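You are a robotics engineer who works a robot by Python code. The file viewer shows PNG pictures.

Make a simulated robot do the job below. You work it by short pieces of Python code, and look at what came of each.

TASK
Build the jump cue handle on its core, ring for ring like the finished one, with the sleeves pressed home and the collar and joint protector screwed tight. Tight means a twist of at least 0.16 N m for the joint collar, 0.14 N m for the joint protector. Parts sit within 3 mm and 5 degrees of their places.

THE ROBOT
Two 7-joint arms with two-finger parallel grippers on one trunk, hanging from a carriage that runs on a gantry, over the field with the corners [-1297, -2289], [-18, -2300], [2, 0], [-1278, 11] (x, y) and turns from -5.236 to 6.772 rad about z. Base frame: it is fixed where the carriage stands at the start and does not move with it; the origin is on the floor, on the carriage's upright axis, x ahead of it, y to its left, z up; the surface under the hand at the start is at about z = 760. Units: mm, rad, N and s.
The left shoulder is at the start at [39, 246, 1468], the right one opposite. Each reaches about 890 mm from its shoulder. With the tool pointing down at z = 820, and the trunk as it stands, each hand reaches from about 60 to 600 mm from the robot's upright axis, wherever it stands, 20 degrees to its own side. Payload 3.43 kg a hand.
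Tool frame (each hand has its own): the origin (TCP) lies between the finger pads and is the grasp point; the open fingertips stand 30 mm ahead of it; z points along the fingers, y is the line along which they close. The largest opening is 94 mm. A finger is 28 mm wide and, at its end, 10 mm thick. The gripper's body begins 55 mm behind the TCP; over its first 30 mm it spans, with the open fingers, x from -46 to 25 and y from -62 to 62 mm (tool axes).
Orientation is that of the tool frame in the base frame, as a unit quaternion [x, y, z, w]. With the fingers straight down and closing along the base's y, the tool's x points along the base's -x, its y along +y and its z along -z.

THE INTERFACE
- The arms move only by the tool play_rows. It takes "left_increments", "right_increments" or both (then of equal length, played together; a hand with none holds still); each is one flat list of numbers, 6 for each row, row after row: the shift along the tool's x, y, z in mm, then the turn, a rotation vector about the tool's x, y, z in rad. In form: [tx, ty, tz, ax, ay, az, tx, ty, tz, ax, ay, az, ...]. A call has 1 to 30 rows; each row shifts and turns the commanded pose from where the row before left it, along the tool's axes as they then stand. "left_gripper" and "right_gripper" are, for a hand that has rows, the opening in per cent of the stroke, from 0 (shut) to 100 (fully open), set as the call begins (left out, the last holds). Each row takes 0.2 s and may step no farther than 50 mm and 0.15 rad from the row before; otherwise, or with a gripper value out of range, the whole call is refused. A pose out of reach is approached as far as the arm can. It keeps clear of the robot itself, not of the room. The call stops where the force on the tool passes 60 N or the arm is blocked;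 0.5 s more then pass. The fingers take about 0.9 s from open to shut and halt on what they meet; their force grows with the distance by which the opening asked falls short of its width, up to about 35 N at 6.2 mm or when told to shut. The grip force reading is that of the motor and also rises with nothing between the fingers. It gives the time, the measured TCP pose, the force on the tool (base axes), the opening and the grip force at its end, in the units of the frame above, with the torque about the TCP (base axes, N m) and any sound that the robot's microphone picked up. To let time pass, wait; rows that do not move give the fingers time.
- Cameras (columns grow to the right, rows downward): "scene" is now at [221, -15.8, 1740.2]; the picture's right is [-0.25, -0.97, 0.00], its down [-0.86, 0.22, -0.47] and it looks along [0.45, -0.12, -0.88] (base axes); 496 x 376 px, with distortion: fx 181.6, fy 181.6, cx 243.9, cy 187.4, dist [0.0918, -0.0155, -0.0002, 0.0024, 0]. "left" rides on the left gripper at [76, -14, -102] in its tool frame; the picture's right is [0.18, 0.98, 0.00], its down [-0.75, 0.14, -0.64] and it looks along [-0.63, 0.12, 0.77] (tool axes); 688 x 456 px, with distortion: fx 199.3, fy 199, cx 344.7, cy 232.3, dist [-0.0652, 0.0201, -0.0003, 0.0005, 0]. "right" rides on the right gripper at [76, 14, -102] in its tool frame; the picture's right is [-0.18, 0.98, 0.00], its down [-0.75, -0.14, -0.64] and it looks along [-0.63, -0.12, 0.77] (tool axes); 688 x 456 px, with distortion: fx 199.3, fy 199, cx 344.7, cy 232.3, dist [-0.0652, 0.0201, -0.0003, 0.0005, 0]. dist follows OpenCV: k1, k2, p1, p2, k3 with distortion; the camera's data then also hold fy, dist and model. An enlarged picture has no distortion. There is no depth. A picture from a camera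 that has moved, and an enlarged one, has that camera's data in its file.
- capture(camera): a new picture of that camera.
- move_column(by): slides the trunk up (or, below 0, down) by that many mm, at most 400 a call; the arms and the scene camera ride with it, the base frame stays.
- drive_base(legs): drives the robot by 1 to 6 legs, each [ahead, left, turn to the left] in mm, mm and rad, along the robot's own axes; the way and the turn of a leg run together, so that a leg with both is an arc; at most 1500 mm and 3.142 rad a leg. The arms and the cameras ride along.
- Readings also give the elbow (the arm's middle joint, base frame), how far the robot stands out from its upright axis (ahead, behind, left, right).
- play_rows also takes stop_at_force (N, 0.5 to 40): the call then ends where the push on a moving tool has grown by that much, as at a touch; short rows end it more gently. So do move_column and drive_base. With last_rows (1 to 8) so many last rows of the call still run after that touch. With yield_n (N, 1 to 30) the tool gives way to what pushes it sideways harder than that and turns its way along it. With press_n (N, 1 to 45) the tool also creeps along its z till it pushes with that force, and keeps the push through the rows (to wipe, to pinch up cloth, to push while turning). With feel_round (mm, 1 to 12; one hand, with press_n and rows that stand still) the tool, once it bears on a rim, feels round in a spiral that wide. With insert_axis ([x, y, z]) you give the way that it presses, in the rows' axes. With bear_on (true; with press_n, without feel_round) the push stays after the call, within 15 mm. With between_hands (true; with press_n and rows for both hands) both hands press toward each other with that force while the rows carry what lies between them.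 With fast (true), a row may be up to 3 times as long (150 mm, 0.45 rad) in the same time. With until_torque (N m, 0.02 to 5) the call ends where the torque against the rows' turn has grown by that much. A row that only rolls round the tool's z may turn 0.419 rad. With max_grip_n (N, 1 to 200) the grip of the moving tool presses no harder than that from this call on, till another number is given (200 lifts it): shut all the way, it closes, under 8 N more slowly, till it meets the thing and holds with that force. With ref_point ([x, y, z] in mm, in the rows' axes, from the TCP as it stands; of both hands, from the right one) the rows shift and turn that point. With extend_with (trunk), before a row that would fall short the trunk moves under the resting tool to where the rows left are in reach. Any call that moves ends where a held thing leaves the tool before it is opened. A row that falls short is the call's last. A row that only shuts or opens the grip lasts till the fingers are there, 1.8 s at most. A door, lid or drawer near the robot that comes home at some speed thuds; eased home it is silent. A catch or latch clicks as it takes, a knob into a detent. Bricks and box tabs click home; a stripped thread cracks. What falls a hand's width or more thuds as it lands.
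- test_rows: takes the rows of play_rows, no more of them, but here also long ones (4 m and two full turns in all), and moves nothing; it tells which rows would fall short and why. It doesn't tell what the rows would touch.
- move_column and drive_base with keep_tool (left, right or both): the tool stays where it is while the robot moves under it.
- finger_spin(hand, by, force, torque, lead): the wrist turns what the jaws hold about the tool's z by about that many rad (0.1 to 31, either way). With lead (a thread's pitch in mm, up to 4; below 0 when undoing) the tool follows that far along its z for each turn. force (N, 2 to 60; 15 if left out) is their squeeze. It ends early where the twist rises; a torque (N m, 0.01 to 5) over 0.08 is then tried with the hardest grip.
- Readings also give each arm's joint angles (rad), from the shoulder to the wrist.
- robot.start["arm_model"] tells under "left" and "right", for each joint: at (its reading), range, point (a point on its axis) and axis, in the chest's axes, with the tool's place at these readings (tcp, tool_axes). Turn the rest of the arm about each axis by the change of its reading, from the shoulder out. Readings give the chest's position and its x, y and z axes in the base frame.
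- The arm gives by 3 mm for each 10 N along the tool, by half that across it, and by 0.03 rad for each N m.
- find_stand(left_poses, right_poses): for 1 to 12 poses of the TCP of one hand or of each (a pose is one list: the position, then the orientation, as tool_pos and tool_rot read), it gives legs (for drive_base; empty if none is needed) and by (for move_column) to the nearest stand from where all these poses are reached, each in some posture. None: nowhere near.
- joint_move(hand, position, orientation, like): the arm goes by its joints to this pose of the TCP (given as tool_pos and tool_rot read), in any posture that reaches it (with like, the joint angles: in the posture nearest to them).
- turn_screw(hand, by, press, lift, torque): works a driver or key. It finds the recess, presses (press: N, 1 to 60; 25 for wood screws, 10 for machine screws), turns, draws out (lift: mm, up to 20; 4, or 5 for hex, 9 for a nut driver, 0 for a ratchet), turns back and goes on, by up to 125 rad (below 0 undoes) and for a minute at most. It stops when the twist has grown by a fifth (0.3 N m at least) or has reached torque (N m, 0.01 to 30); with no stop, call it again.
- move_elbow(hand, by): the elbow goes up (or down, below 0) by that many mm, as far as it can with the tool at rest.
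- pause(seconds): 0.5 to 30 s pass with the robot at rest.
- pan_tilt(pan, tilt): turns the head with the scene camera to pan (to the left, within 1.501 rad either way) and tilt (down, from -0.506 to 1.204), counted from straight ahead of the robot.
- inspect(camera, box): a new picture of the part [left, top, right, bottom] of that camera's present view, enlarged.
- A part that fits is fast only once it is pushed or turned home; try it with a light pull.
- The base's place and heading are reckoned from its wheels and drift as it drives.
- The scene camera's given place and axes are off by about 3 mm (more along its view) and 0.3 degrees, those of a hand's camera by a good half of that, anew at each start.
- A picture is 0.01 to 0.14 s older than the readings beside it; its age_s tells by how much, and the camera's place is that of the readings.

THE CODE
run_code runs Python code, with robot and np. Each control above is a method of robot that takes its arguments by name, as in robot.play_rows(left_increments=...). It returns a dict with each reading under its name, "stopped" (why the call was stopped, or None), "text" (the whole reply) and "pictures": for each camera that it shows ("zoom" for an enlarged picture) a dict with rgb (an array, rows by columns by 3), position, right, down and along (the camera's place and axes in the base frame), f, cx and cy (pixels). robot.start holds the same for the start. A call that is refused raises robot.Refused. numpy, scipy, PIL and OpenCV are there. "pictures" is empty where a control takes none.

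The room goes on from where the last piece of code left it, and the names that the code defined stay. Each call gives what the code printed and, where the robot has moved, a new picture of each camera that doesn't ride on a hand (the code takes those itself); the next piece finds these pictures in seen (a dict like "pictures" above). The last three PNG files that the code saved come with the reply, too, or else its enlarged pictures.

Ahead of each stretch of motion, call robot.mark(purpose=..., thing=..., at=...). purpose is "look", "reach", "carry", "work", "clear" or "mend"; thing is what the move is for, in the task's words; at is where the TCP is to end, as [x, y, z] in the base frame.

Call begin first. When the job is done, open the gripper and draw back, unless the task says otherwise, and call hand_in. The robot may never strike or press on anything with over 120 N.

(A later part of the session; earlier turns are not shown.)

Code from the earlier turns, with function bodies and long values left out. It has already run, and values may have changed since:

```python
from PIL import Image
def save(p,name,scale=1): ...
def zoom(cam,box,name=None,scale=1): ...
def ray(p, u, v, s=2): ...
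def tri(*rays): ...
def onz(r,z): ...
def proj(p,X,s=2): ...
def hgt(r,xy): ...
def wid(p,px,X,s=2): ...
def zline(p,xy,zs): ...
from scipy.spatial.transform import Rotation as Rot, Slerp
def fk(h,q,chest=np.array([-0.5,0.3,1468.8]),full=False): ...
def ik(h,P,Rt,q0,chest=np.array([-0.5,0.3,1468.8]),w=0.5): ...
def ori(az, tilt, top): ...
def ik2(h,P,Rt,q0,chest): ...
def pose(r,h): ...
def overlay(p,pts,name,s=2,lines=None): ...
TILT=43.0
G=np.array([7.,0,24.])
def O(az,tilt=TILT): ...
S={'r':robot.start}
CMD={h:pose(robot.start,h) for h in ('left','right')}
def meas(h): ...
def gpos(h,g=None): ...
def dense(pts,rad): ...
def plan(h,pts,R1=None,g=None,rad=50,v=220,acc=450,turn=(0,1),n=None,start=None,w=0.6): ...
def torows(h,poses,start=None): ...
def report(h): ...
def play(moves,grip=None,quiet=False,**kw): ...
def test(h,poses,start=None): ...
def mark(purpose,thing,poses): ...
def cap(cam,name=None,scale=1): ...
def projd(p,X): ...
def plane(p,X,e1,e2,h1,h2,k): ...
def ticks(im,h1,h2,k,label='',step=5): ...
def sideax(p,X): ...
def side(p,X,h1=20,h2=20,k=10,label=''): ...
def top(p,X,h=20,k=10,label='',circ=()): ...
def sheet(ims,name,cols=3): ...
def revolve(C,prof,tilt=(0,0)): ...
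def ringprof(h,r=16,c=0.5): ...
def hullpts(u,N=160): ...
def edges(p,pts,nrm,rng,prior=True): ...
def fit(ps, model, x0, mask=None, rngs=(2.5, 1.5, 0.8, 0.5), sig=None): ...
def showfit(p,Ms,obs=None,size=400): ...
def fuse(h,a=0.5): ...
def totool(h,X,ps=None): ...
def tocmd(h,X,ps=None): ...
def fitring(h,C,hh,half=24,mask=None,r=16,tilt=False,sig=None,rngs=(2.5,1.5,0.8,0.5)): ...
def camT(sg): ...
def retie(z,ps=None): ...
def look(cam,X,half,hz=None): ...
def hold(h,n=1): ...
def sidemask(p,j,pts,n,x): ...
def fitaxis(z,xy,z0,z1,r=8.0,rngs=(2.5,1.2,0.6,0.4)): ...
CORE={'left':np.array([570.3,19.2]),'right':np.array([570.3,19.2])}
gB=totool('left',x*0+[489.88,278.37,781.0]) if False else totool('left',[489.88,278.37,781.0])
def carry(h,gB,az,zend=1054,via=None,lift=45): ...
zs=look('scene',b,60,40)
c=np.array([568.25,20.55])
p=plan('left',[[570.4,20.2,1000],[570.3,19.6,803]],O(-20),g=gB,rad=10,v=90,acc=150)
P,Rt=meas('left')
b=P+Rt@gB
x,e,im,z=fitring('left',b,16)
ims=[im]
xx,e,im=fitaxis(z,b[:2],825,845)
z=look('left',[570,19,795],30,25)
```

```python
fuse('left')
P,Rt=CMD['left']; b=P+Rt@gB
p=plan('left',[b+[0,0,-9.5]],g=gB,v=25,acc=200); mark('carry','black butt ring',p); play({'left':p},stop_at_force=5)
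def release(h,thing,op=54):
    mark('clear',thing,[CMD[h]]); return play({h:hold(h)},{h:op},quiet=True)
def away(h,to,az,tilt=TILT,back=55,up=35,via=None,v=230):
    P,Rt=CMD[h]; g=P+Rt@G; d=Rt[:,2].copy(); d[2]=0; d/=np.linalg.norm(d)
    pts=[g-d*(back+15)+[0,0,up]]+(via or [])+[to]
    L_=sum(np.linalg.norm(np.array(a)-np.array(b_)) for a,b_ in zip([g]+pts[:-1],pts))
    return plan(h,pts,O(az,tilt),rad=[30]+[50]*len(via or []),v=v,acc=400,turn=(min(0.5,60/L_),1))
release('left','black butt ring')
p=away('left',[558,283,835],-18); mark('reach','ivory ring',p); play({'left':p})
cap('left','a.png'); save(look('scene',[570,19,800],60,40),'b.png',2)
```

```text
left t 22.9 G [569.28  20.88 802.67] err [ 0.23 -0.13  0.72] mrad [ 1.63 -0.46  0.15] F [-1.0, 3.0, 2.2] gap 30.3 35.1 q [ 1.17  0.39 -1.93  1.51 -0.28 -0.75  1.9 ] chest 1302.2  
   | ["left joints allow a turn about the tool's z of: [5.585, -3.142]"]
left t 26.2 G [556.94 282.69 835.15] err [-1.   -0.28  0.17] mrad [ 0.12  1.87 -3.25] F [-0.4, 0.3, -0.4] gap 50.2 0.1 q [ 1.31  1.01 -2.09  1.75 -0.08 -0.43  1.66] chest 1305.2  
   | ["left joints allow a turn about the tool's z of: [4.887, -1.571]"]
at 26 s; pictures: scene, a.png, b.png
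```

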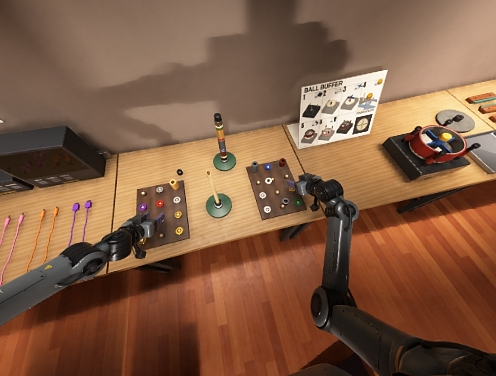

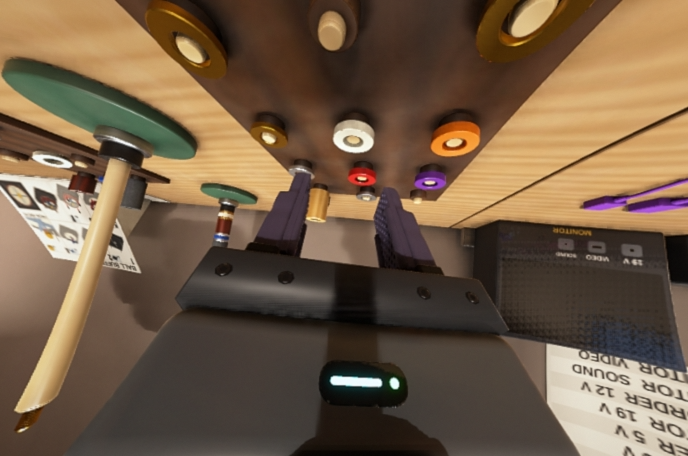

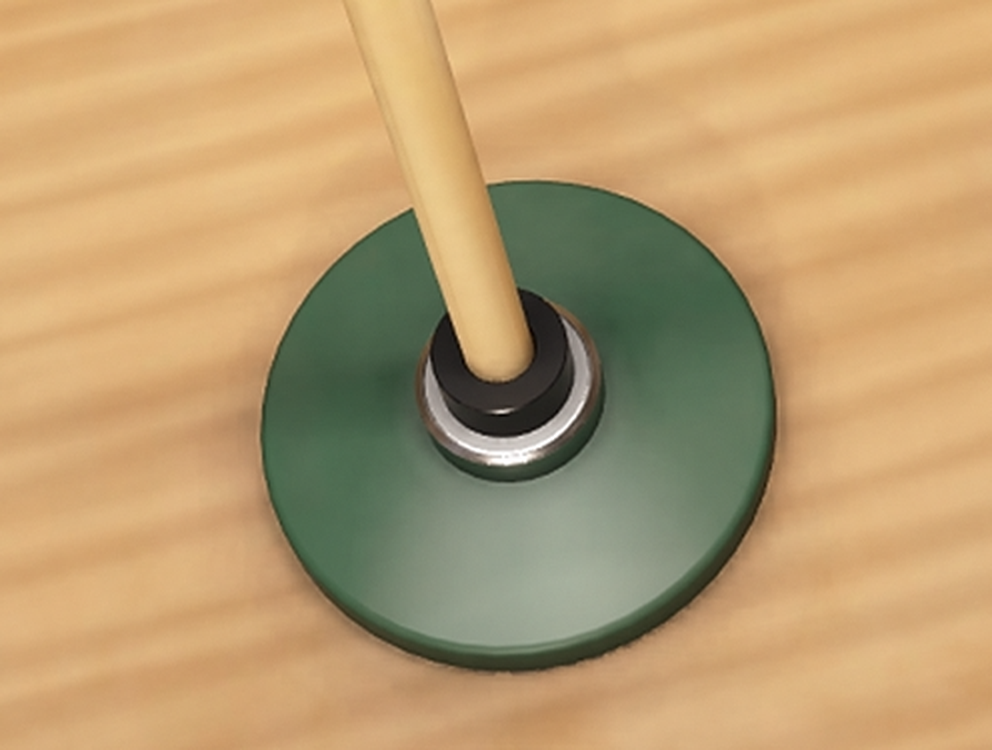

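```python
ims=[]
for h in ('left','right'):
    P,Rt=meas(h); gap=S['r'][h+'_finger_gap']
    for sg in (1,-1):
        X=P+Rt@np.array([14,sg*(gap/2+1.5),30]); z=look(h,X,12); ims.append(side(z,X,12,12,12,h+str(sg)))
sheet(ims,'a.png',4)
x,e,im,z=fitring('right',[563.2,-345.9,780],5); print(x,e)
x2,e,im2,z=fitring('left',[570.5,19.8,794],16); print(x2,e); sheet([im,im2],'b.png')
```

```text
[ 563.31 -345.18  780.45] 0.019524181748853585
[570.37  18.59 791.35] 0.039989417093346
at 26 s; pictures: a.png, b.png
```

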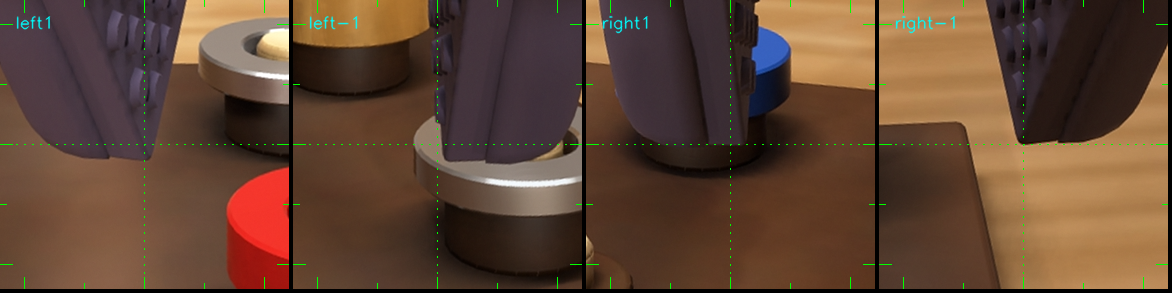

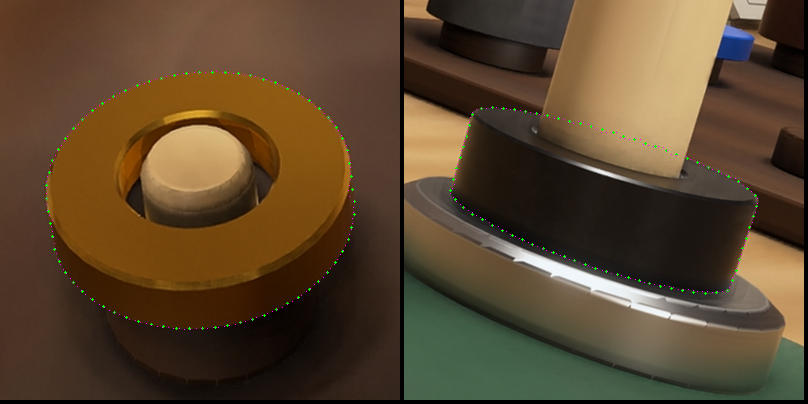

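```python
GY={'left':-0.7,'right':-0.85}
HELD={}
def reach(h,thing,C,hh,gz,az=None):
    fuse(h); x,e,im,z=fitring(h,C,hh); print('seen',x,round(e,3))
    assert e<0.09 and np.linalg.norm(x-np.array(C))<5.5
    g=G+[0,GY[h],0]; P,Rt=CMD[h]
    if az is None: az=np.degrees(np.arctan2(Rt[1,2],Rt[0,2]))
    p=plan(h,[tocmd(h,x+[0,0,gz])],O(az),g=g,v=120,acc=250); mark('reach',thing,p); play({h:p})
    P,Rt=meas(h); x2,e,im2,z=fitring(h,x,hh); gc=totool(h,x2+[0,0,gz]); off=Rt@(gc-g)
    print('at grasp',x2,round(e,3),'ring minus grip point',off,'tool',gc)
    gB=totool(h,x2); gB[1]=GY[h]; HELD[h]=dict(gB=gB,hh=hh,thing=thing,axis=Rt.T@np.array([0,0,1.]),off=off,e=e)
    return [im,im2]
def shut(h):
    r=play({h:hold(h)},{h:0},quiet=True); print('gap',r[h+'_finger_gap'],r[h+'_grasp_force'],'F',r[h+'_force'],r['stopped'])
def heldview(h,half=26):
    P,Rt=meas(h); H=HELD[h]; b=P+Rt@H['gB']; z=look(h,b+[0,0,H['hh']/2],half,H['hh']/2+10)
    M=revolve([0,0,0],ringprof(H['hh'],H.get('r',16)))@Rot.align_vectors([Rt@H['axis']],[[0,0,1]])[0].as_matrix().T+b
    return showfit(z,[M])
ims=reach('right','brass ring',[563.3,-345.2,780.4],5,2.5)
if np.abs(HELD['right']['off']).max()<2.5:
    shut('right'); ims.append(heldview('right'))
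sheet(ims,'a.png')
```

```text
seen [ 563.26 -345.17  780.52] 0.021
right t 27.7 G [ 562.93 -344.45  782.89] err [-0.13  0.31 -0.61] mrad [-1.94 -1.74  1.2 ] F [0.9, 1.1, -0.6] gap 50.3 0.0 q [ 0.08 -0.05  0.5   1.53 -0.59 -0.88 -0.1 ] chest 1305.2  
   | ["right joints allow a turn about the tool's z of: [0.524, -4.363]"]
at grasp [ 565.15 -344.83  780.63] 0.047 ring minus grip point [2.08 0.46 0.24] tool [ 5.28 -0.75 25.28]
gap 30.5 34.4 F [0.0, -0.2, -0.5] None
at 29 s; pictures: scene, a.png
```

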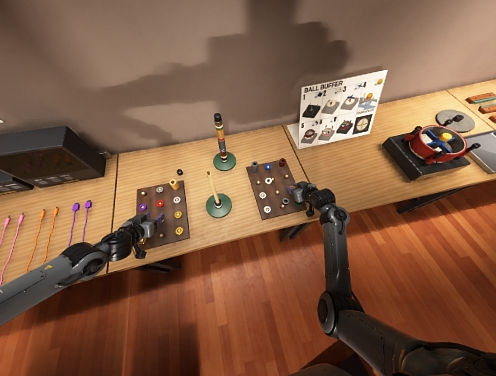

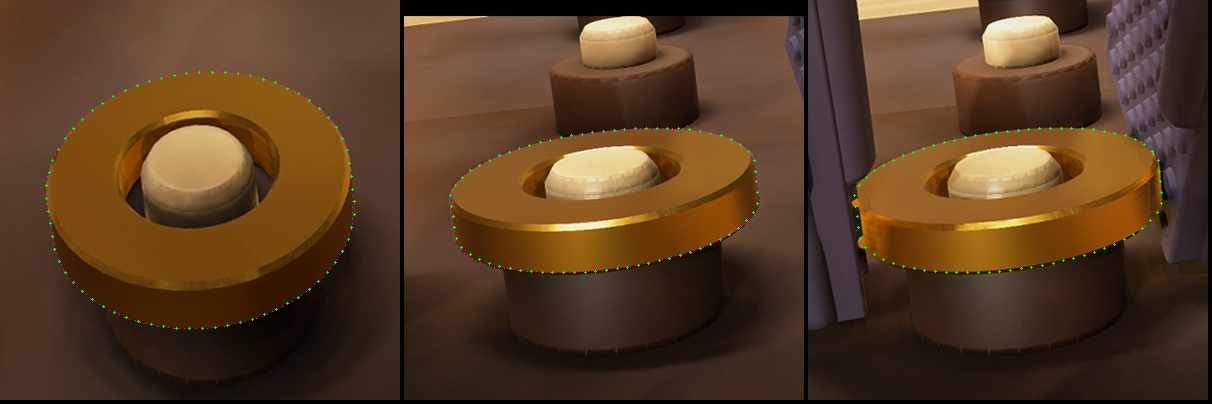

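```python
h='right'; P,Rt=meas(h); gB=totool(h,[563.6,-345.1,780.6]); gB[1]=GY[h]; HELD[h]['gB']=gB; print(gB)
fuse(h)
p=carry(h,gB,8,1069); print(test(h,p)); mark('carry','brass ring',p); play({h:p})
def heldpos(h):
    P,Rt=meas(h); return P+Rt@HELD[h]['gB']
b=heldpos(h); print('b',b)
x,e,im,z=fitring(h,b,5); print('ring',x,e); ims=[im]
z=look(h,[570,19,1022],14,25); c,e,im=fitaxis(z,CORE[h],1004,1040); print(c,e); ims.append(im)
z=look('left',[570,19,1058],26,30); ims.append(side(z,[570,19,1058],25,25,8))
sheet(ims,'a.png'); cap('left','b.png')
```

```text
[ 8.23 -0.85 25.98]
every row is in reach
right t 32.1 G [ 567.31   20.8  1072.16] err [-2.39  0.79  0.88] mrad [-0.8   0.97  4.26] F [0.1, 0.5, -0.2] gap 30.5 35.4 q [ 0.56  0.   -0.64  1.86 -0.32 -1.66  0.84] chest 1302.7  
   | ["right joints allow a turn about the tool's z of: [3.316, -4.538]"]
b [ 567.88   20.02 1069.87]
ring [ 570.51   20.13 1069.62] 0.0842110130638419
[572.11  20.65] 0.014856761484569136
at 32 s; pictures: scene, a.png, b.png
```

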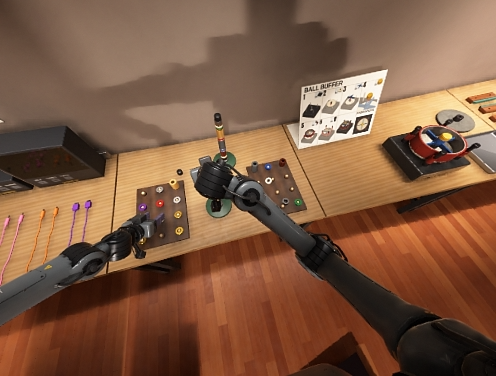

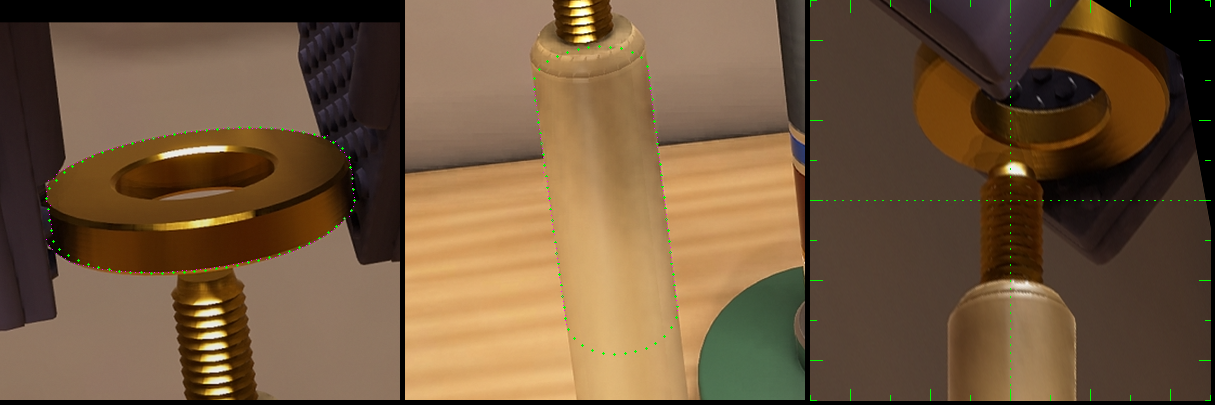

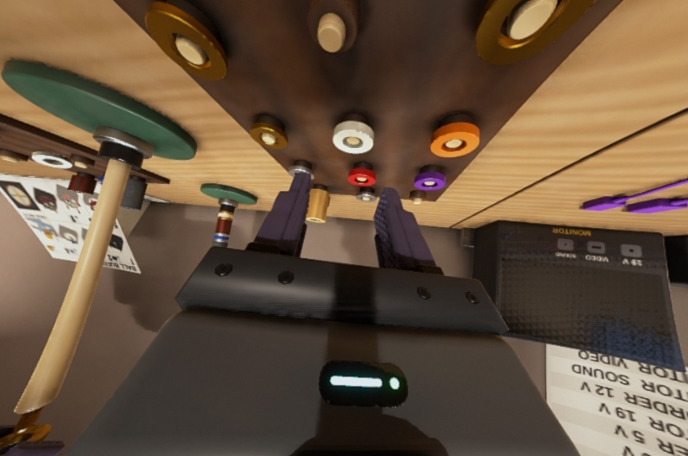

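```python
def thread(h,c,z1=1032,F=5):
    H=HELD[h]; fuse(h); b=heldpos(h); print('correct by',np.array(c)-b[:2])
    p=plan(h,[tocmd(h,np.r_[c,min(b[2]-1,1064)]),tocmd(h,np.r_[c,z1])],g=H['gB'],rad=2,v=25,acc=200)
    mark('carry',H['thing'],p); r=play({h:p},stop_at_force=F); print('bottom',heldpos(h),r[h+'_torque']); return r
r=thread('right',[571.9,20.6])
b=heldpos(h); z=look(h,[570,19,1000],14,25); c,e,im=fitaxis(z,b[:2],982,1018); print(c,e)
z=look('left',[570,19,1040],26,30); sheet([heldview(h),im,side(z,[570,19,1040],25,25,8)],'a.png')
```

```text
correct by [4.02 0.58]
right t 34.3 G [ 572.81   20.34 1035.26] err [ 0.26 -0.7   1.41] mrad [1.46 0.62 2.86] F [-0.1, -0.8, -0.3] gap 30.5 35.0 q [ 0.55  0.07 -0.7   1.82 -0.29 -1.57  0.89] chest 1302.7  
   | ["right joints allow a turn about the tool's z of: [3.491, -4.712]"]
bottom [ 573.37   19.57 1032.97] [-0.03, 0.04, -0.02]
[574.05  20.06] 0.014939125494688996
at 34 s; pictures: scene, a.png
```

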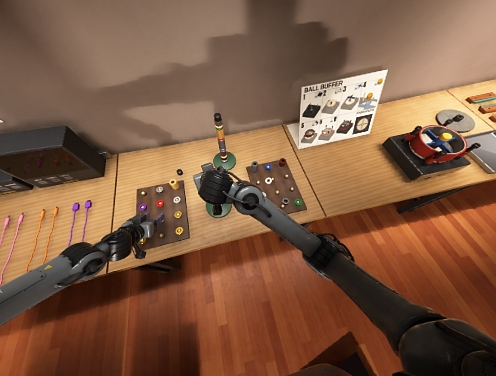

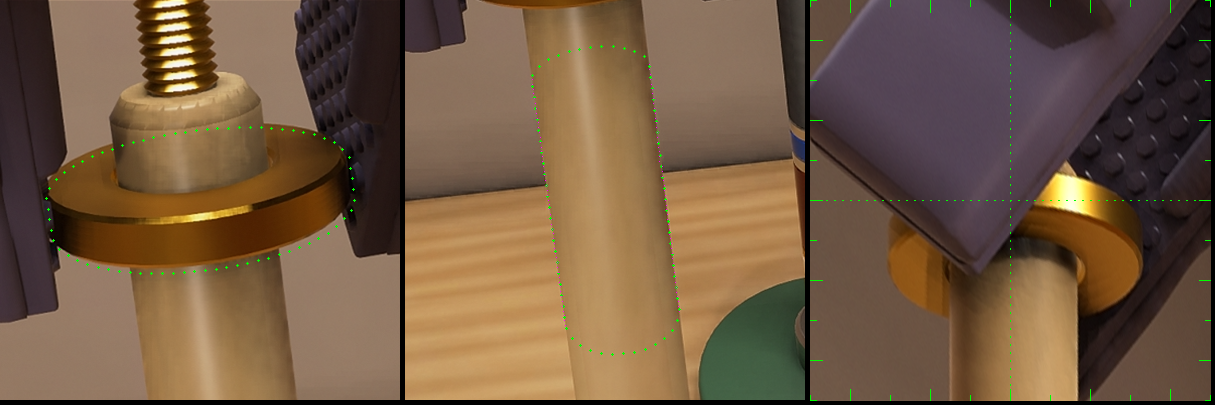

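```python
def slide(h,zb,v=130,**kw):
    H=HELD[h]; P,Rt=CMD[h]; b=P+Rt@H['gB']
    p=plan(h,[[b[0],b[1],zb]],g=H['gB'],v=v,acc=220); mark('carry',H['thing'],p); r=play({h:p},**kw); print('bottom',heldpos(h),r[h+'_torque']); return r
STACK=810
slide(h,STACK+8)
b=heldpos(h); z=look(h,b,28,28); z2=look('left',[570,19,815],30,30)
sheet([side(z,[b[0],b[1],b[2]],25,25,8),side(z2,[570,19,815],25,25,8)],'a.png')
z3=look('left',meas('right')[0]+meas('right')[1]@np.array([50,0,-70]),90,70); Image.fromarray(z3['rgb'][::-1,::-1].astype(np.uint8)).resize((1032,678)).save('b.png')
```

```text
right t 36.9 G [572.35  20.59 820.48] err [-0.24 -0.4   0.18] mrad [ 0.46 -1.32  0.22] F [2.3, -0.7, 0.3] gap 30.5 34.4 q [ 0.62  0.26 -1.22  1.45 -0.   -1.08  1.13] chest 1301.9  
   | ["right joints allow a turn about the tool's z of: [2.094, -6.109]"]
bottom [572.92  19.82 818.19] [-0.01, -0.01, 0.04]
at 37 s; pictures: scene, a.png, b.png
```

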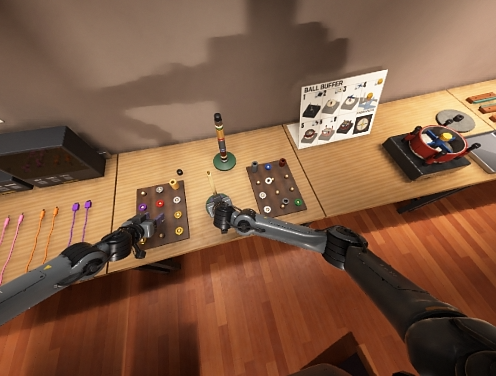

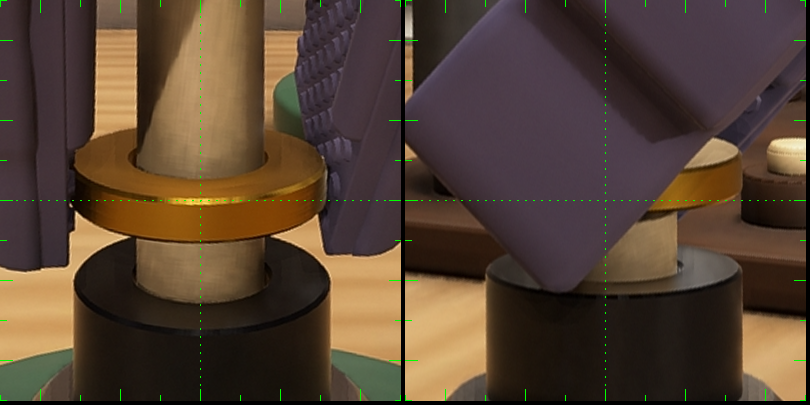

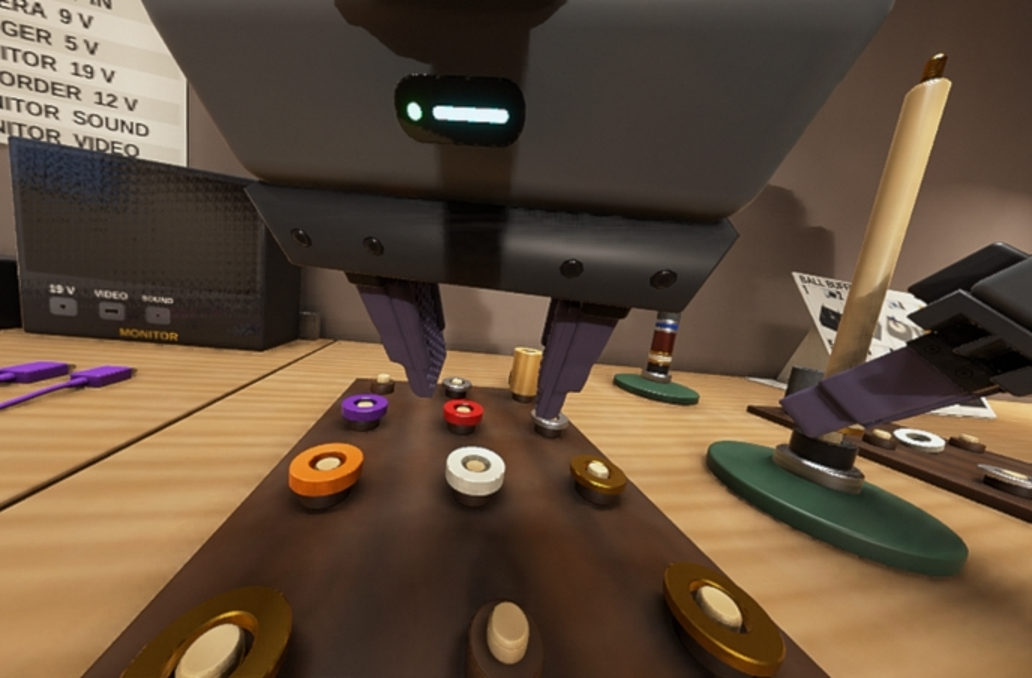

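```python
release('right','brass ring'); fuse('right')
p=away('right',[698,-346,850],3); mark('reach','redwood sleeve',p); play({'right':p})
z2=look('left',[570,19,810],30,30); im0=side(z2,[570,19,810],25,25,8)
ims=reach('left','ivory ring',[563.6,281,781.3],8,4)
if np.abs(HELD['left']['off']).max()<2.5:
    shut('left'); ims.append(heldview('left'))
sheet([im0]+ims,'a.png',4)
```

```text
right t 40.9 G [ 698.61 -347.24  850.22] err [ 0.73 -1.41  0.27] mrad [5.73 5.23 3.7 ] F [-0.2, 0.5, 0.4] gap 50.5 0.1 q [ 0.62  0.65 -0.65  1.2  -0.54 -0.56  1.09] chest 1302.0  
   | ["right joints allow a turn about the tool's z of: [4.014, -5.236]"]
seen [563.45 280.07 779.93] 0.029
left t 42.2 G [563.85 280.5  786.25] err [-0.85 -0.4   1.81] mrad [-0.6   1.99  0.46] F [-0.9, 0.1, 0.1] gap 50.2 0.0 q [ 1.23  0.91 -2.11  1.59  0.01 -0.39  1.66] chest 1302.9  
   | ["left joints allow a turn about the tool's z of: [4.887, -1.571]"]
at grasp [563.11 280.26 781.85] 0.045 ring minus grip point [-0.52  0.43 -0.4 ] tool [ 7.73 -0.45 23.87]
gap 30.9 35.0 F [0.8, -0.7, 0.3] None
at 43 s; pictures: scene, a.png
```

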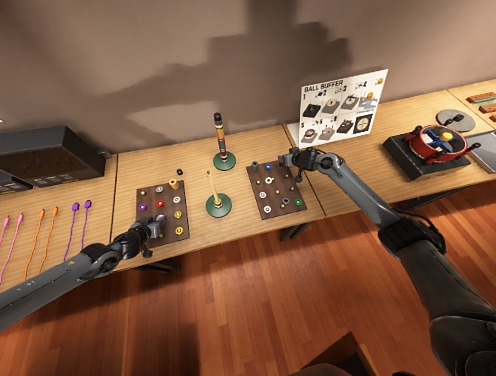

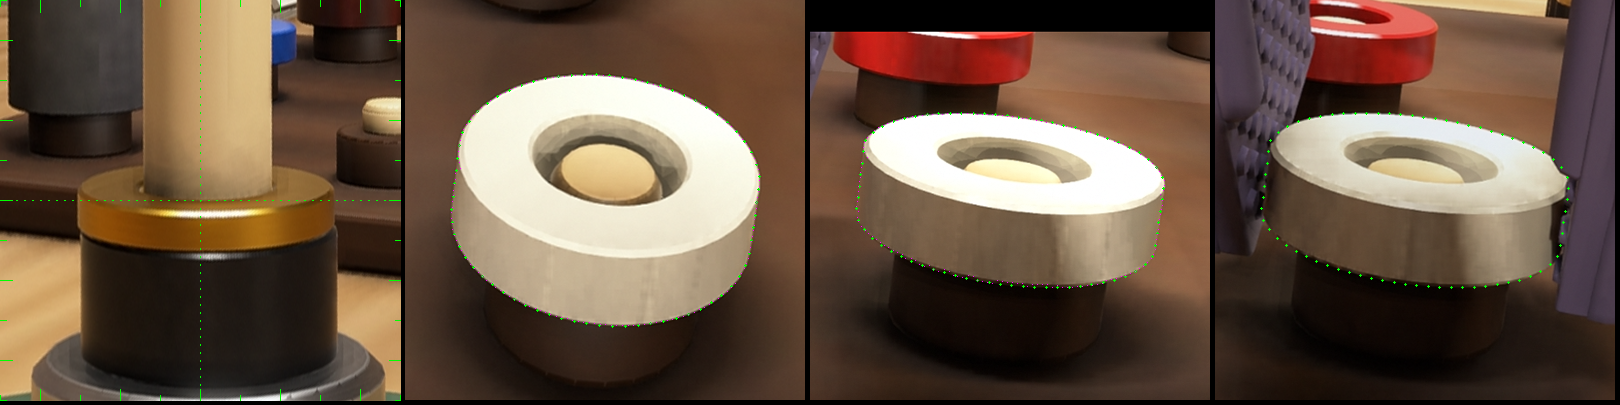

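```python
def heading(h):
    d=CMD[h][1][:,2][:2]; return d/np.linalg.norm(d)
def over(h,az,zend=1068,via=None):
    H=HELD[h]; fuse(h); p=carry(h,H['gB'],az,zend,via); mark('carry',H['thing'],p); r=play({h:p}); assert not r['stopped']
    return seecore(h)
def seecore(h,zlo=1004,zhi=1040):
    b=heldpos(h); z=look(h,[570.5,19.5,(zlo+zhi)/2],14,25); c,e,im=fitaxis(z,CORE[h],zlo,zhi); print('bottom',b,'core',c,round(e,3))
    return c,e,[heldview(h),im]
def put(h,az,gap=7.5,via=None):
    c,e,ims=over(h,az,via=via); sheet(ims,'a.png')
    assert e<0.07 and np.linalg.norm(c-heldpos(h)[:2])<6
    r=thread(h,c+0.4*heading(h)); ims.append(heldview(h)); sheet(ims,'a.png')
    assert not r['stopped'] and np.linalg.norm(r[h+'_force'])<6
    r=slide(h,STACK+gap); b=heldpos(h); ims.append(side(look(h,b,28,28),b,25,25,8)); sheet(ims,'a.png',4)
STACK=815
put('left',-10,6)
```

```text
left t 46.3 G [ 571.43   18.78 1071.74] err [ 0.25 -1.14 -0.73] mrad [ 4.86 -6.47  2.36] F [-0.1, -1.0, -0.3] gap 30.9 35.0 q [ 1.72  0.35 -1.75  1.84 -1.2  -0.63  2.83] chest 1307.1  
   | ["left joints allow a turn about the tool's z of: [6.283, -0.175]"]
bottom [ 570.72   18.22 1067.33] core [568.63  20.03] 0.026
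correct by [-1.7   1.74]
left t 48.5 G [ 569.77   22.48 1036.72] err [ 0.33  1.58 -0.04] mrad [-0.38 -1.12 -2.2 ] F [1.9, -1.7, -0.6] gap 30.9 34.8 q [ 1.68  0.35 -1.8   1.84 -1.13 -0.68  2.8 ] chest 1303.2  
   | ["left joints allow a turn about the tool's z of: [6.283, -0.349]"]
bottom [ 569.06   21.91 1032.31] [-0.1, -0.04, -0.01]
left t 51.1 G [569.18  21.23 825.72] err [-0.27  0.28  0.3 ] mrad [ 1.47 -1.28 -1.47] F [0.3, -0.6, -0.9] gap 30.9 35.4 q [ 1.36  0.26 -2.1   1.53 -0.51 -0.83  2.42] chest 1300.8  
   | ["left joints allow a turn about the tool's z of: [5.934, -3.142]"]
bottom [568.47  20.67 821.31] [0.0, 0.0, -0.02]
at 51 s; pictures: scene, a.png
```

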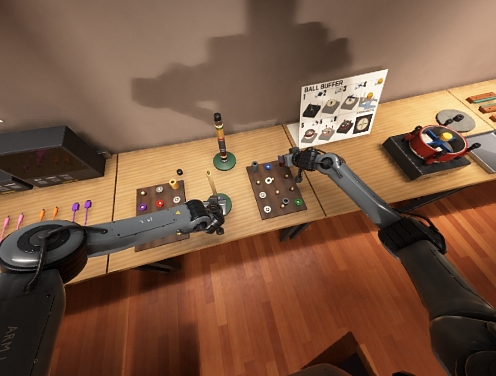

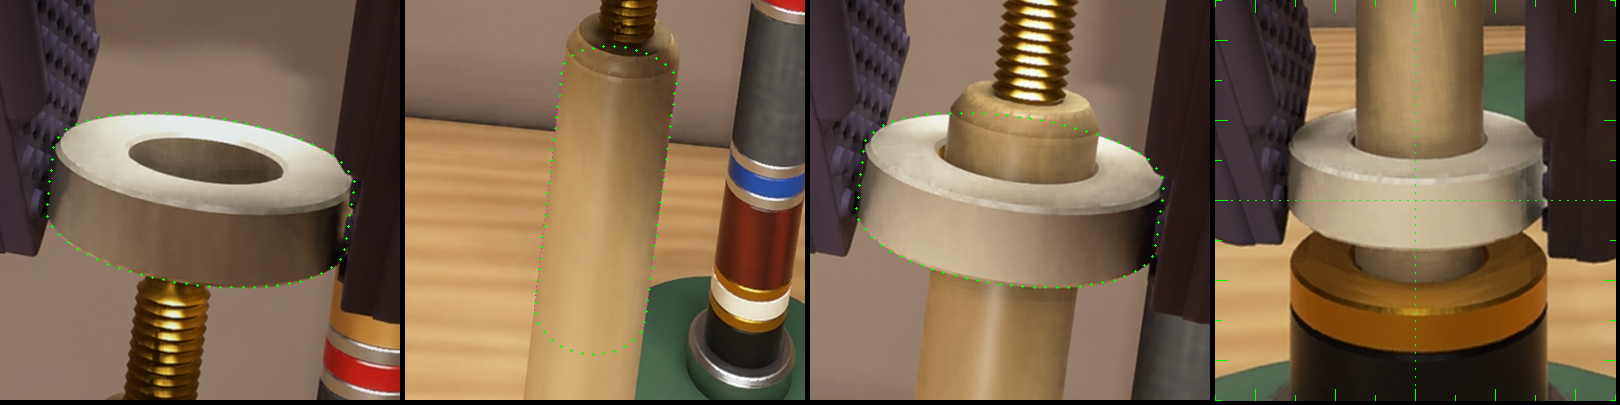

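```python
release('left','ivory ring'); fuse('left'); STACK=823
p=away('left',[556,208,833],-18); mark('reach','brass ring',p); play({'left':p})
def stackview(h,zc,k=8,hh=25):
    z=look(h,[570,19.5,zc],26,hh+5); return side(z,[570,19.5,zc],25,hh,k)
def reach(h,thing,C,hh,gz,az=None,r=16):
    fuse(h); x,e,im,z=fitring(h,C,hh,r=r); print('seen',x,round(e,3)); sheet([im],'a.png')
    assert e<0.09 and np.linalg.norm(x-np.array(C))<5.5
    g=G+[0,GY[h],0]; P,Rt=CMD[h]
    if az is None: az=np.degrees(np.arctan2(Rt[1,2],Rt[0,2]))
    p=plan(h,[tocmd(h,x+[0,0,gz])],O(az),g=g,v=120,acc=250); mark('reach',thing,p); play({h:p})
    P,Rt=meas(h); Pc,Rc=CMD[h]; x2,e,im2,z=fitring(h,Rt@g+P-[0,0,gz],hh,r=r); gc=totool(h,x2+[0,0,gz]); off=Rt@(gc-g)
    print('at grasp',x2,round(e,3),'ring minus grip point',off,'tool',gc)
    gB=totool(h,x2); gB[1]=GY[h]; HELD[h]=dict(gB=gB,hh=hh,thing=thing,axis=Rt.T@np.array([0,0,1.]),off=off,e=e,r=r,z=z)
    return [im,im2]
im0=stackview('left',815)
ims=reach('left','brass ring',[564,205,781],5,2.5)
if np.abs(HELD['left']['off']).max()<2.5:
    shut('left'); ims.append(heldview('left'))
sheet([im0]+ims,'a.png',4)
```

```text
left t 54.0 G [555.5  208.44 832.37] err [-0.5   0.42 -0.63] mrad [ 0.94 -0.14 -0.57] F [0.4, -0.5, 0.1] gap 50.8 0.1 q [ 1.37  0.84 -2.17  1.77 -0.1  -0.58  1.81] chest 1300.7  
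   | ["left joints allow a turn about the tool's z of: [5.061, -3.142]"]
seen [563.78 205.41 780.73] 0.034
left t 55.3 G [564.44 205.43 783.69] err [ 0.15 -0.41  0.13] mrad [ 0.65 -1.98 -0.68] F [-1.2, 0.1, -0.4] gap 50.8 0.1 q [ 1.26  0.75 -2.16  1.62 -0.01 -0.54  1.77] chest 1300.7  
   | ["left joints allow a turn about the tool's z of: [5.061, -3.142]"]
at grasp [564.84 205.33 781.11] 0.064 ring minus grip point [ 0.62  0.56 -0.09] tool [ 6.76  0.02 24.35]
gap 30.9 34.8 F [-0.1, -0.7, 0.1] None
at 57 s; pictures: scene, a.png
```

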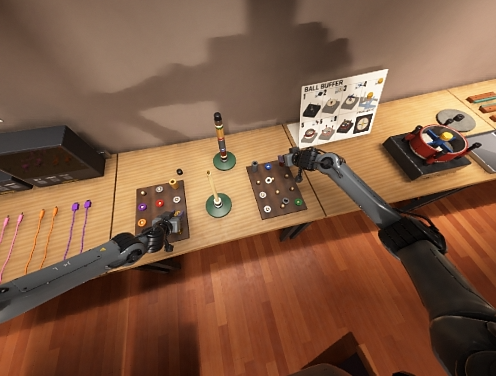

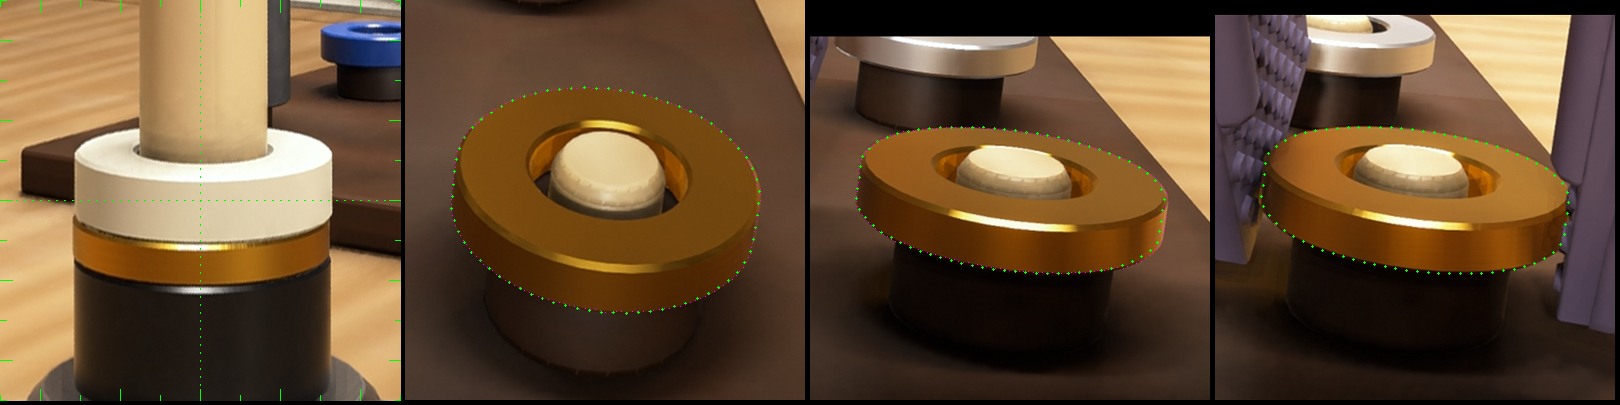

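```python
def blend(h,w):
    H=HELD[h]; P,Rt=meas(h); d=np.r_[heading(h),0]; H['gB']=H['gB']-w*(H['off']@d)*(Rt.T@d)
blend('left',0.5)
put('left',-22,7)
assert np.linalg.norm(S['r']['left_force'])<6
release('left','brass ring'); fuse('left'); STACK=828
p=away('left',[632,208,833],-18,via=[[535,130,838]]); mark('reach','silver ring',p); play({'left':p})
sheet([stackview('left',820)],'b.png')
```

```text
left t 59.5 G [ 571.1    20.01 1069.75] err [ 0.85  0.26 -0.81] mrad [-7.09  5.23 -1.96] F [-0.8, 0.5, -1.0] gap 30.9 34.9 q [ 1.76  0.47 -1.8   1.9  -0.96 -0.52  2.51] chest 1301.0  
   | ["left joints allow a turn about the tool's z of: [5.934, -0.524]"]
bottom [ 571.01   19.26 1067.17] core [568.69  20.48] 0.02
correct by [-1.95  1.07]
left t 61.5 G [ 570.59   20.54 1036.1 ] err [ 1.69 -0.46  1.06] mrad [-6.23 -1.4  -1.77] F [1.0, -0.9, 0.8] gap 30.9 35.0 q [ 1.71  0.47 -1.86  1.89 -0.87 -0.57  2.47] chest 1302.7  
   | ["left joints allow a turn about the tool's z of: [5.934, -1.047]"]
bottom [ 570.51   19.79 1033.52] [-0.01, -0.08, -0.02]
left t 64.0 G [569.11  21.52 836.04] err [0.09 0.44 3.38] mrad [-3.43 -6.48 -0.4 ] F [4.3, -2.5, 0.3] gap 30.9 35.6 q [ 1.38  0.36 -2.12  1.59 -0.31 -0.69  2.12] chest 1302.8  
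   | ["left joints allow a turn about the tool's z of: [5.585, -3.142]"]
bottom [569.04  20.77 833.46] [-0.05, -0.09, 0.03]
left t 67.8 G [631.35 208.17 833.01] err [-0.5   0.22  0.07] mrad [-2.47  6.79 -0.24] F [0.0, 0.3, -0.4] gap 50.6 0.1 q [ 1.37  0.7  -2.11  1.5  -0.18 -0.4   1.87] chest 1303.4  
   | ["left joints allow a turn about the tool's z of: [5.061, -3.316]"]
at 68 s; pictures: scene, a.png, b.png
```

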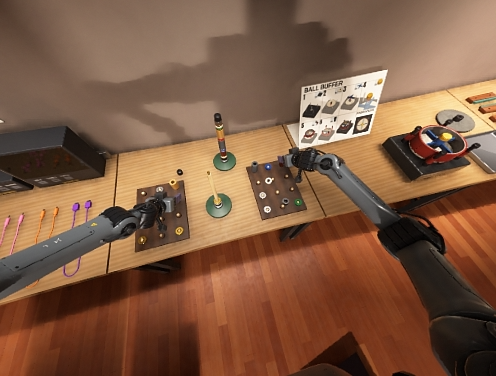

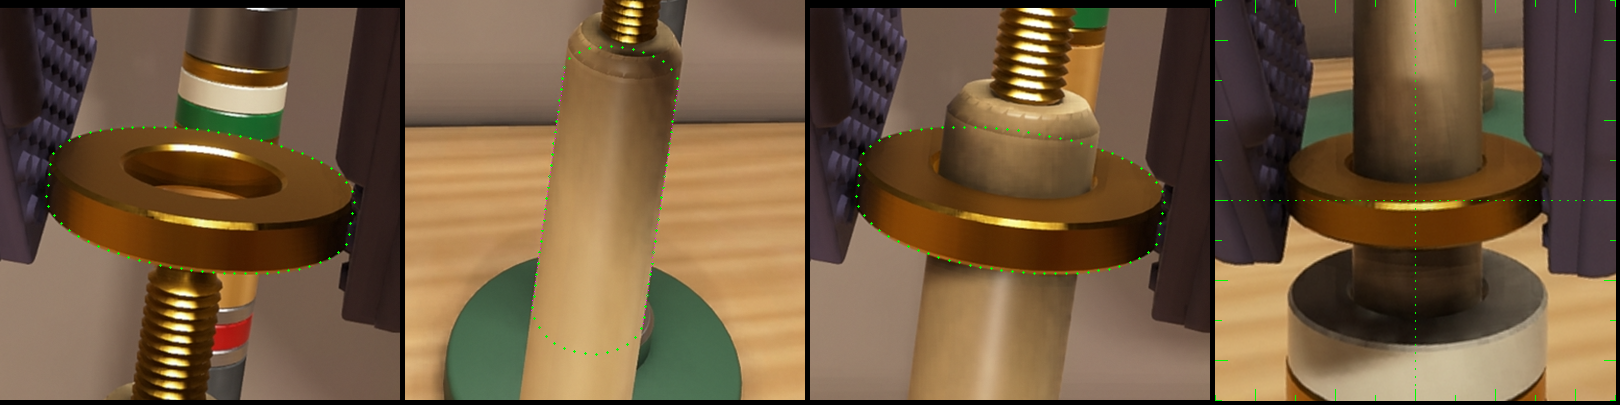

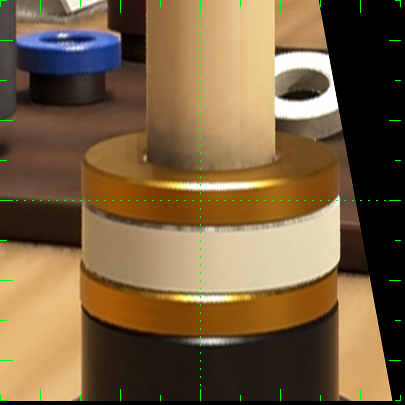

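```python
z=look('right',[714,-346,797],24,26)
md=lambda x:[revolve(x[:3],ringprof(x[3],16))]
x,e,ob=fit([z],md,[714,-346,780.5,34]); print(x,e)
sheet([showfit(z,md(x),ob,600)],'b.png')
if e<0.08:
    ims=reach('right','redwood sleeve',x[:3],round(x[3]),16)
    if np.abs(HELD['right']['off']).max()<2.5:
        shut('right'); ims.append(heldview('right'))
    sheet(ims,'a.png',4)
```

```text
[ 714.42 -345.87  780.71   34.19] 0.011945293335028834
seen [ 714.02 -345.88  781.07] 0.024
right t 69.2 G [ 713.21 -346.03  798.07] err [ 0.06 -0.61  0.96] mrad [5.11 0.77 0.6 ] F [-0.5, -0.8, -0.4] gap 50.5 0.1 q [ 0.66  0.55 -0.7   0.96 -0.41 -0.45  0.97] chest 1303.4  
   | ["right joints allow a turn about the tool's z of: [5.76, -5.236]"]
at grasp [ 713.42 -346.8   781.83] 0.022 ring minus grip point [ 0.16  0.08 -0.23] tool [ 7.04 -0.78 24.28]
gap 29.8 35.1 F [0.5, -0.4, 0.2] None
at 70 s; pictures: scene, b.png, a.png
```

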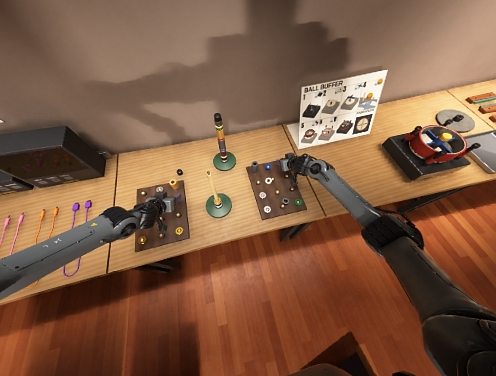

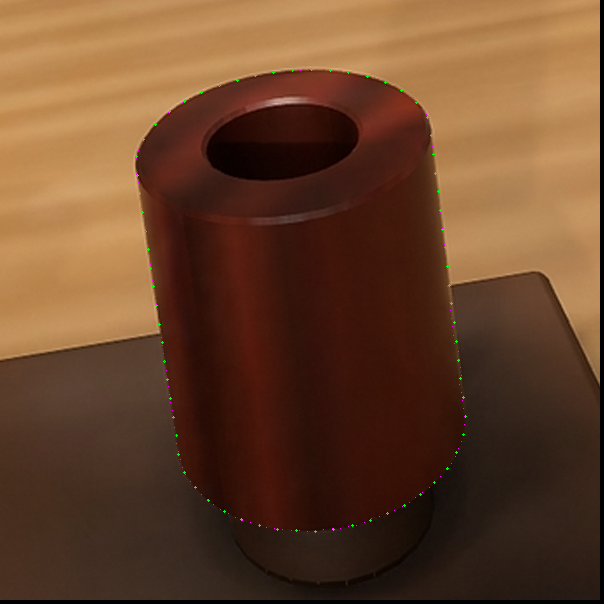

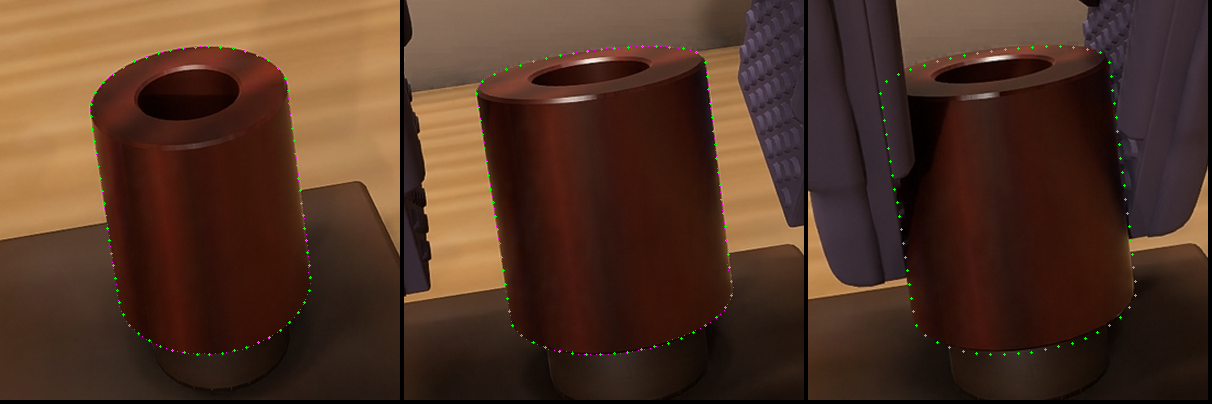

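```python
h='right'; CORE['right']=np.array([572.0,20.2]); CORE['left']=np.array([569.0,20.3])
c,e,ims=over(h,10); sheet(ims,'a.png')
assert e<0.07 and np.linalg.norm(c-heldpos(h)[:2])<6
r=thread(h,c+0.3*heading(h),z1=1012,F=6); ims.append(heldview(h)); sheet(ims,'a.png')
```

```text
right t 74.0 G [ 570.83   20.35 1083.5 ] err [-0.91 -0.65 -0.76] mrad [ 1.84 -2.16 -3.75] F [0.0, -1.5, -0.8] gap 29.8 35.0 q [ 1.64  0.25 -1.58  1.75 -1.35 -0.66  2.83] chest 1298.4  
   | ["right joints allow a turn about the tool's z of: [0.175, -6.283]"]
bottom [ 571.18   19.57 1067.27] core [573.11  17.78] 0.017
correct by [ 2.23 -1.74]
right t 77.3 G [ 573.1    21.66 1028.4 ] err [0. 0. 0.] mrad [0. 0. 0.] F [-1.5, 1.8, -0.8] gap 29.8 34.5 q [ 1.6   0.25 -1.69  1.73 -1.22 -0.7   2.79] chest 1290.2 STOP stopped in row 12 (right hand): the force on the tool changed by as much as was asked; the commanded pose now lies on the row's line, as far along as the tool got
   | ["right joints allow a turn about the tool's z of: [0.349, -6.283]", "stopped in row 12 (right hand): the force on the tool changed by as much as was asked; the commanded pose now lies on the row's line, as far along as the tool got"]
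bottom [ 573.44   20.91 1012.16] [0.04, 0.03, 0.04]
at 77 s; pictures: scene, a.png
```

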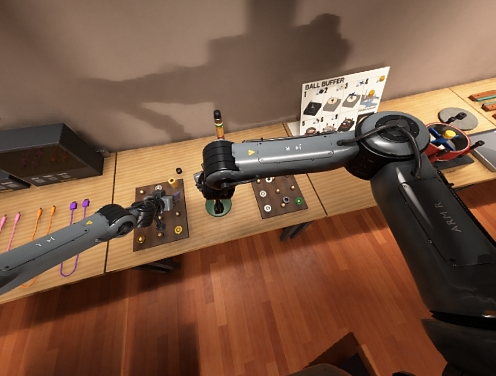

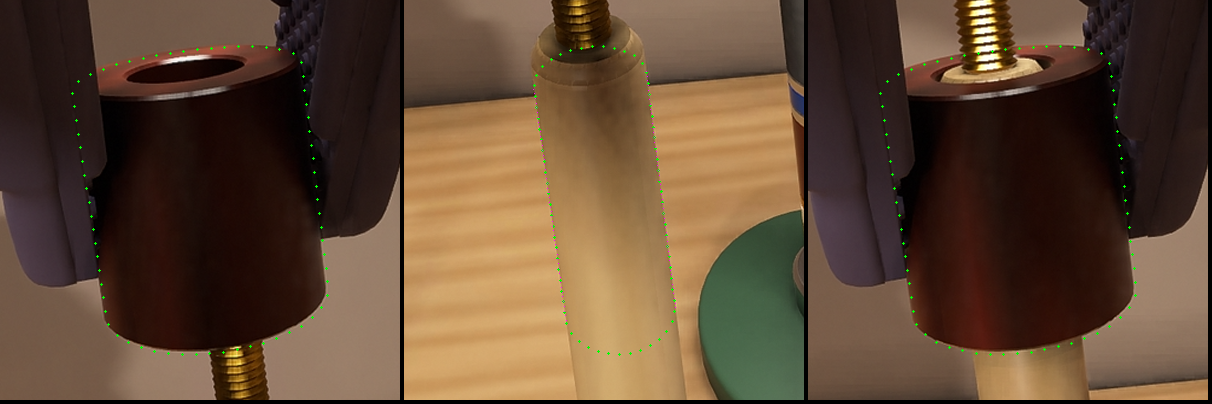

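```python
H=HELD[h]; P,Rt=CMD[h]; b=P+Rt@H['gB']
p=plan(h,[[b[0]-0.3,b[1]+0.3,STACK+25]],g=H['gB'],v=90,acc=180); mark('carry',H['thing'],p); r=play({h:p}); print(heldpos(h),r[h+'_torque'])
b=heldpos(h); sheet([heldview(h),side(look(h,b-[0,0,10],28,35),b-[0,0,10],25,25,8)],'a.png')
```

```text
right t 80.1 G [573.36  20.36 868.43] err [ 0.5  -1.6  -0.84] mrad [ 0.96 -2.52 -1.76] F [-1.5, 2.9, 2.1] gap 29.8 35.0 q [ 1.4   0.21 -1.95  1.56 -0.74 -0.83  2.54] chest 1288.2  
   | ["right joints allow a turn about the tool's z of: [3.142, -6.109]"]
[573.74  19.63 852.19] [0.02, 0.0, 0.04]
at 80 s; pictures: scene, a.png
```

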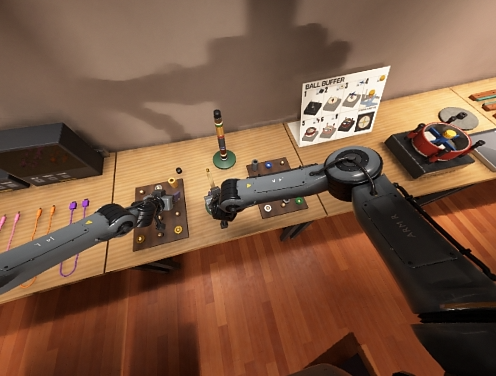

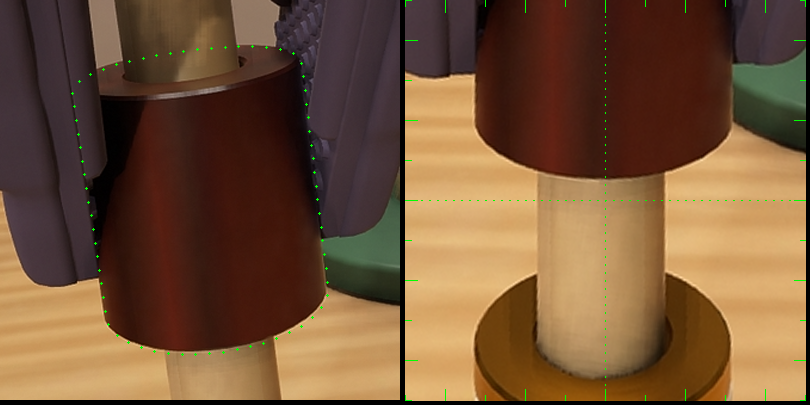

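```python
P,Rt=CMD[h]; b=P+Rt@H['gB']
p=plan(h,[[b[0]-0.3,b[1]+0.4,STACK-8]],g=H['gB'],v=25,acc=200); mark('work',H['thing'],p); r=play({h:p},stop_at_force=25); print(heldpos(h),r[h+'_torque'])
b=heldpos(h); sheet([heldview(h),side(look(h,b,28,28),b,25,25,8),stackview('left',830)],'a.png')
```

```text
right t 81.9 G [572.97  19.76 842.62] err [ 0.4  -2.5   6.36] mrad [-2.01 -2.77 -5.08] F [-5.9, -0.2, 14.8] gap 29.8 34.8 q [ 1.36  0.18 -2.    1.5  -0.65 -0.83  2.49] chest 1291.8  
   | ["right joints allow a turn about the tool's z of: [3.142, -6.109]", 'heard: snap']
[573.35  18.98 826.39] [-0.09, 0.02, 0.01]
at 82 s; pictures: scene, a.png
```

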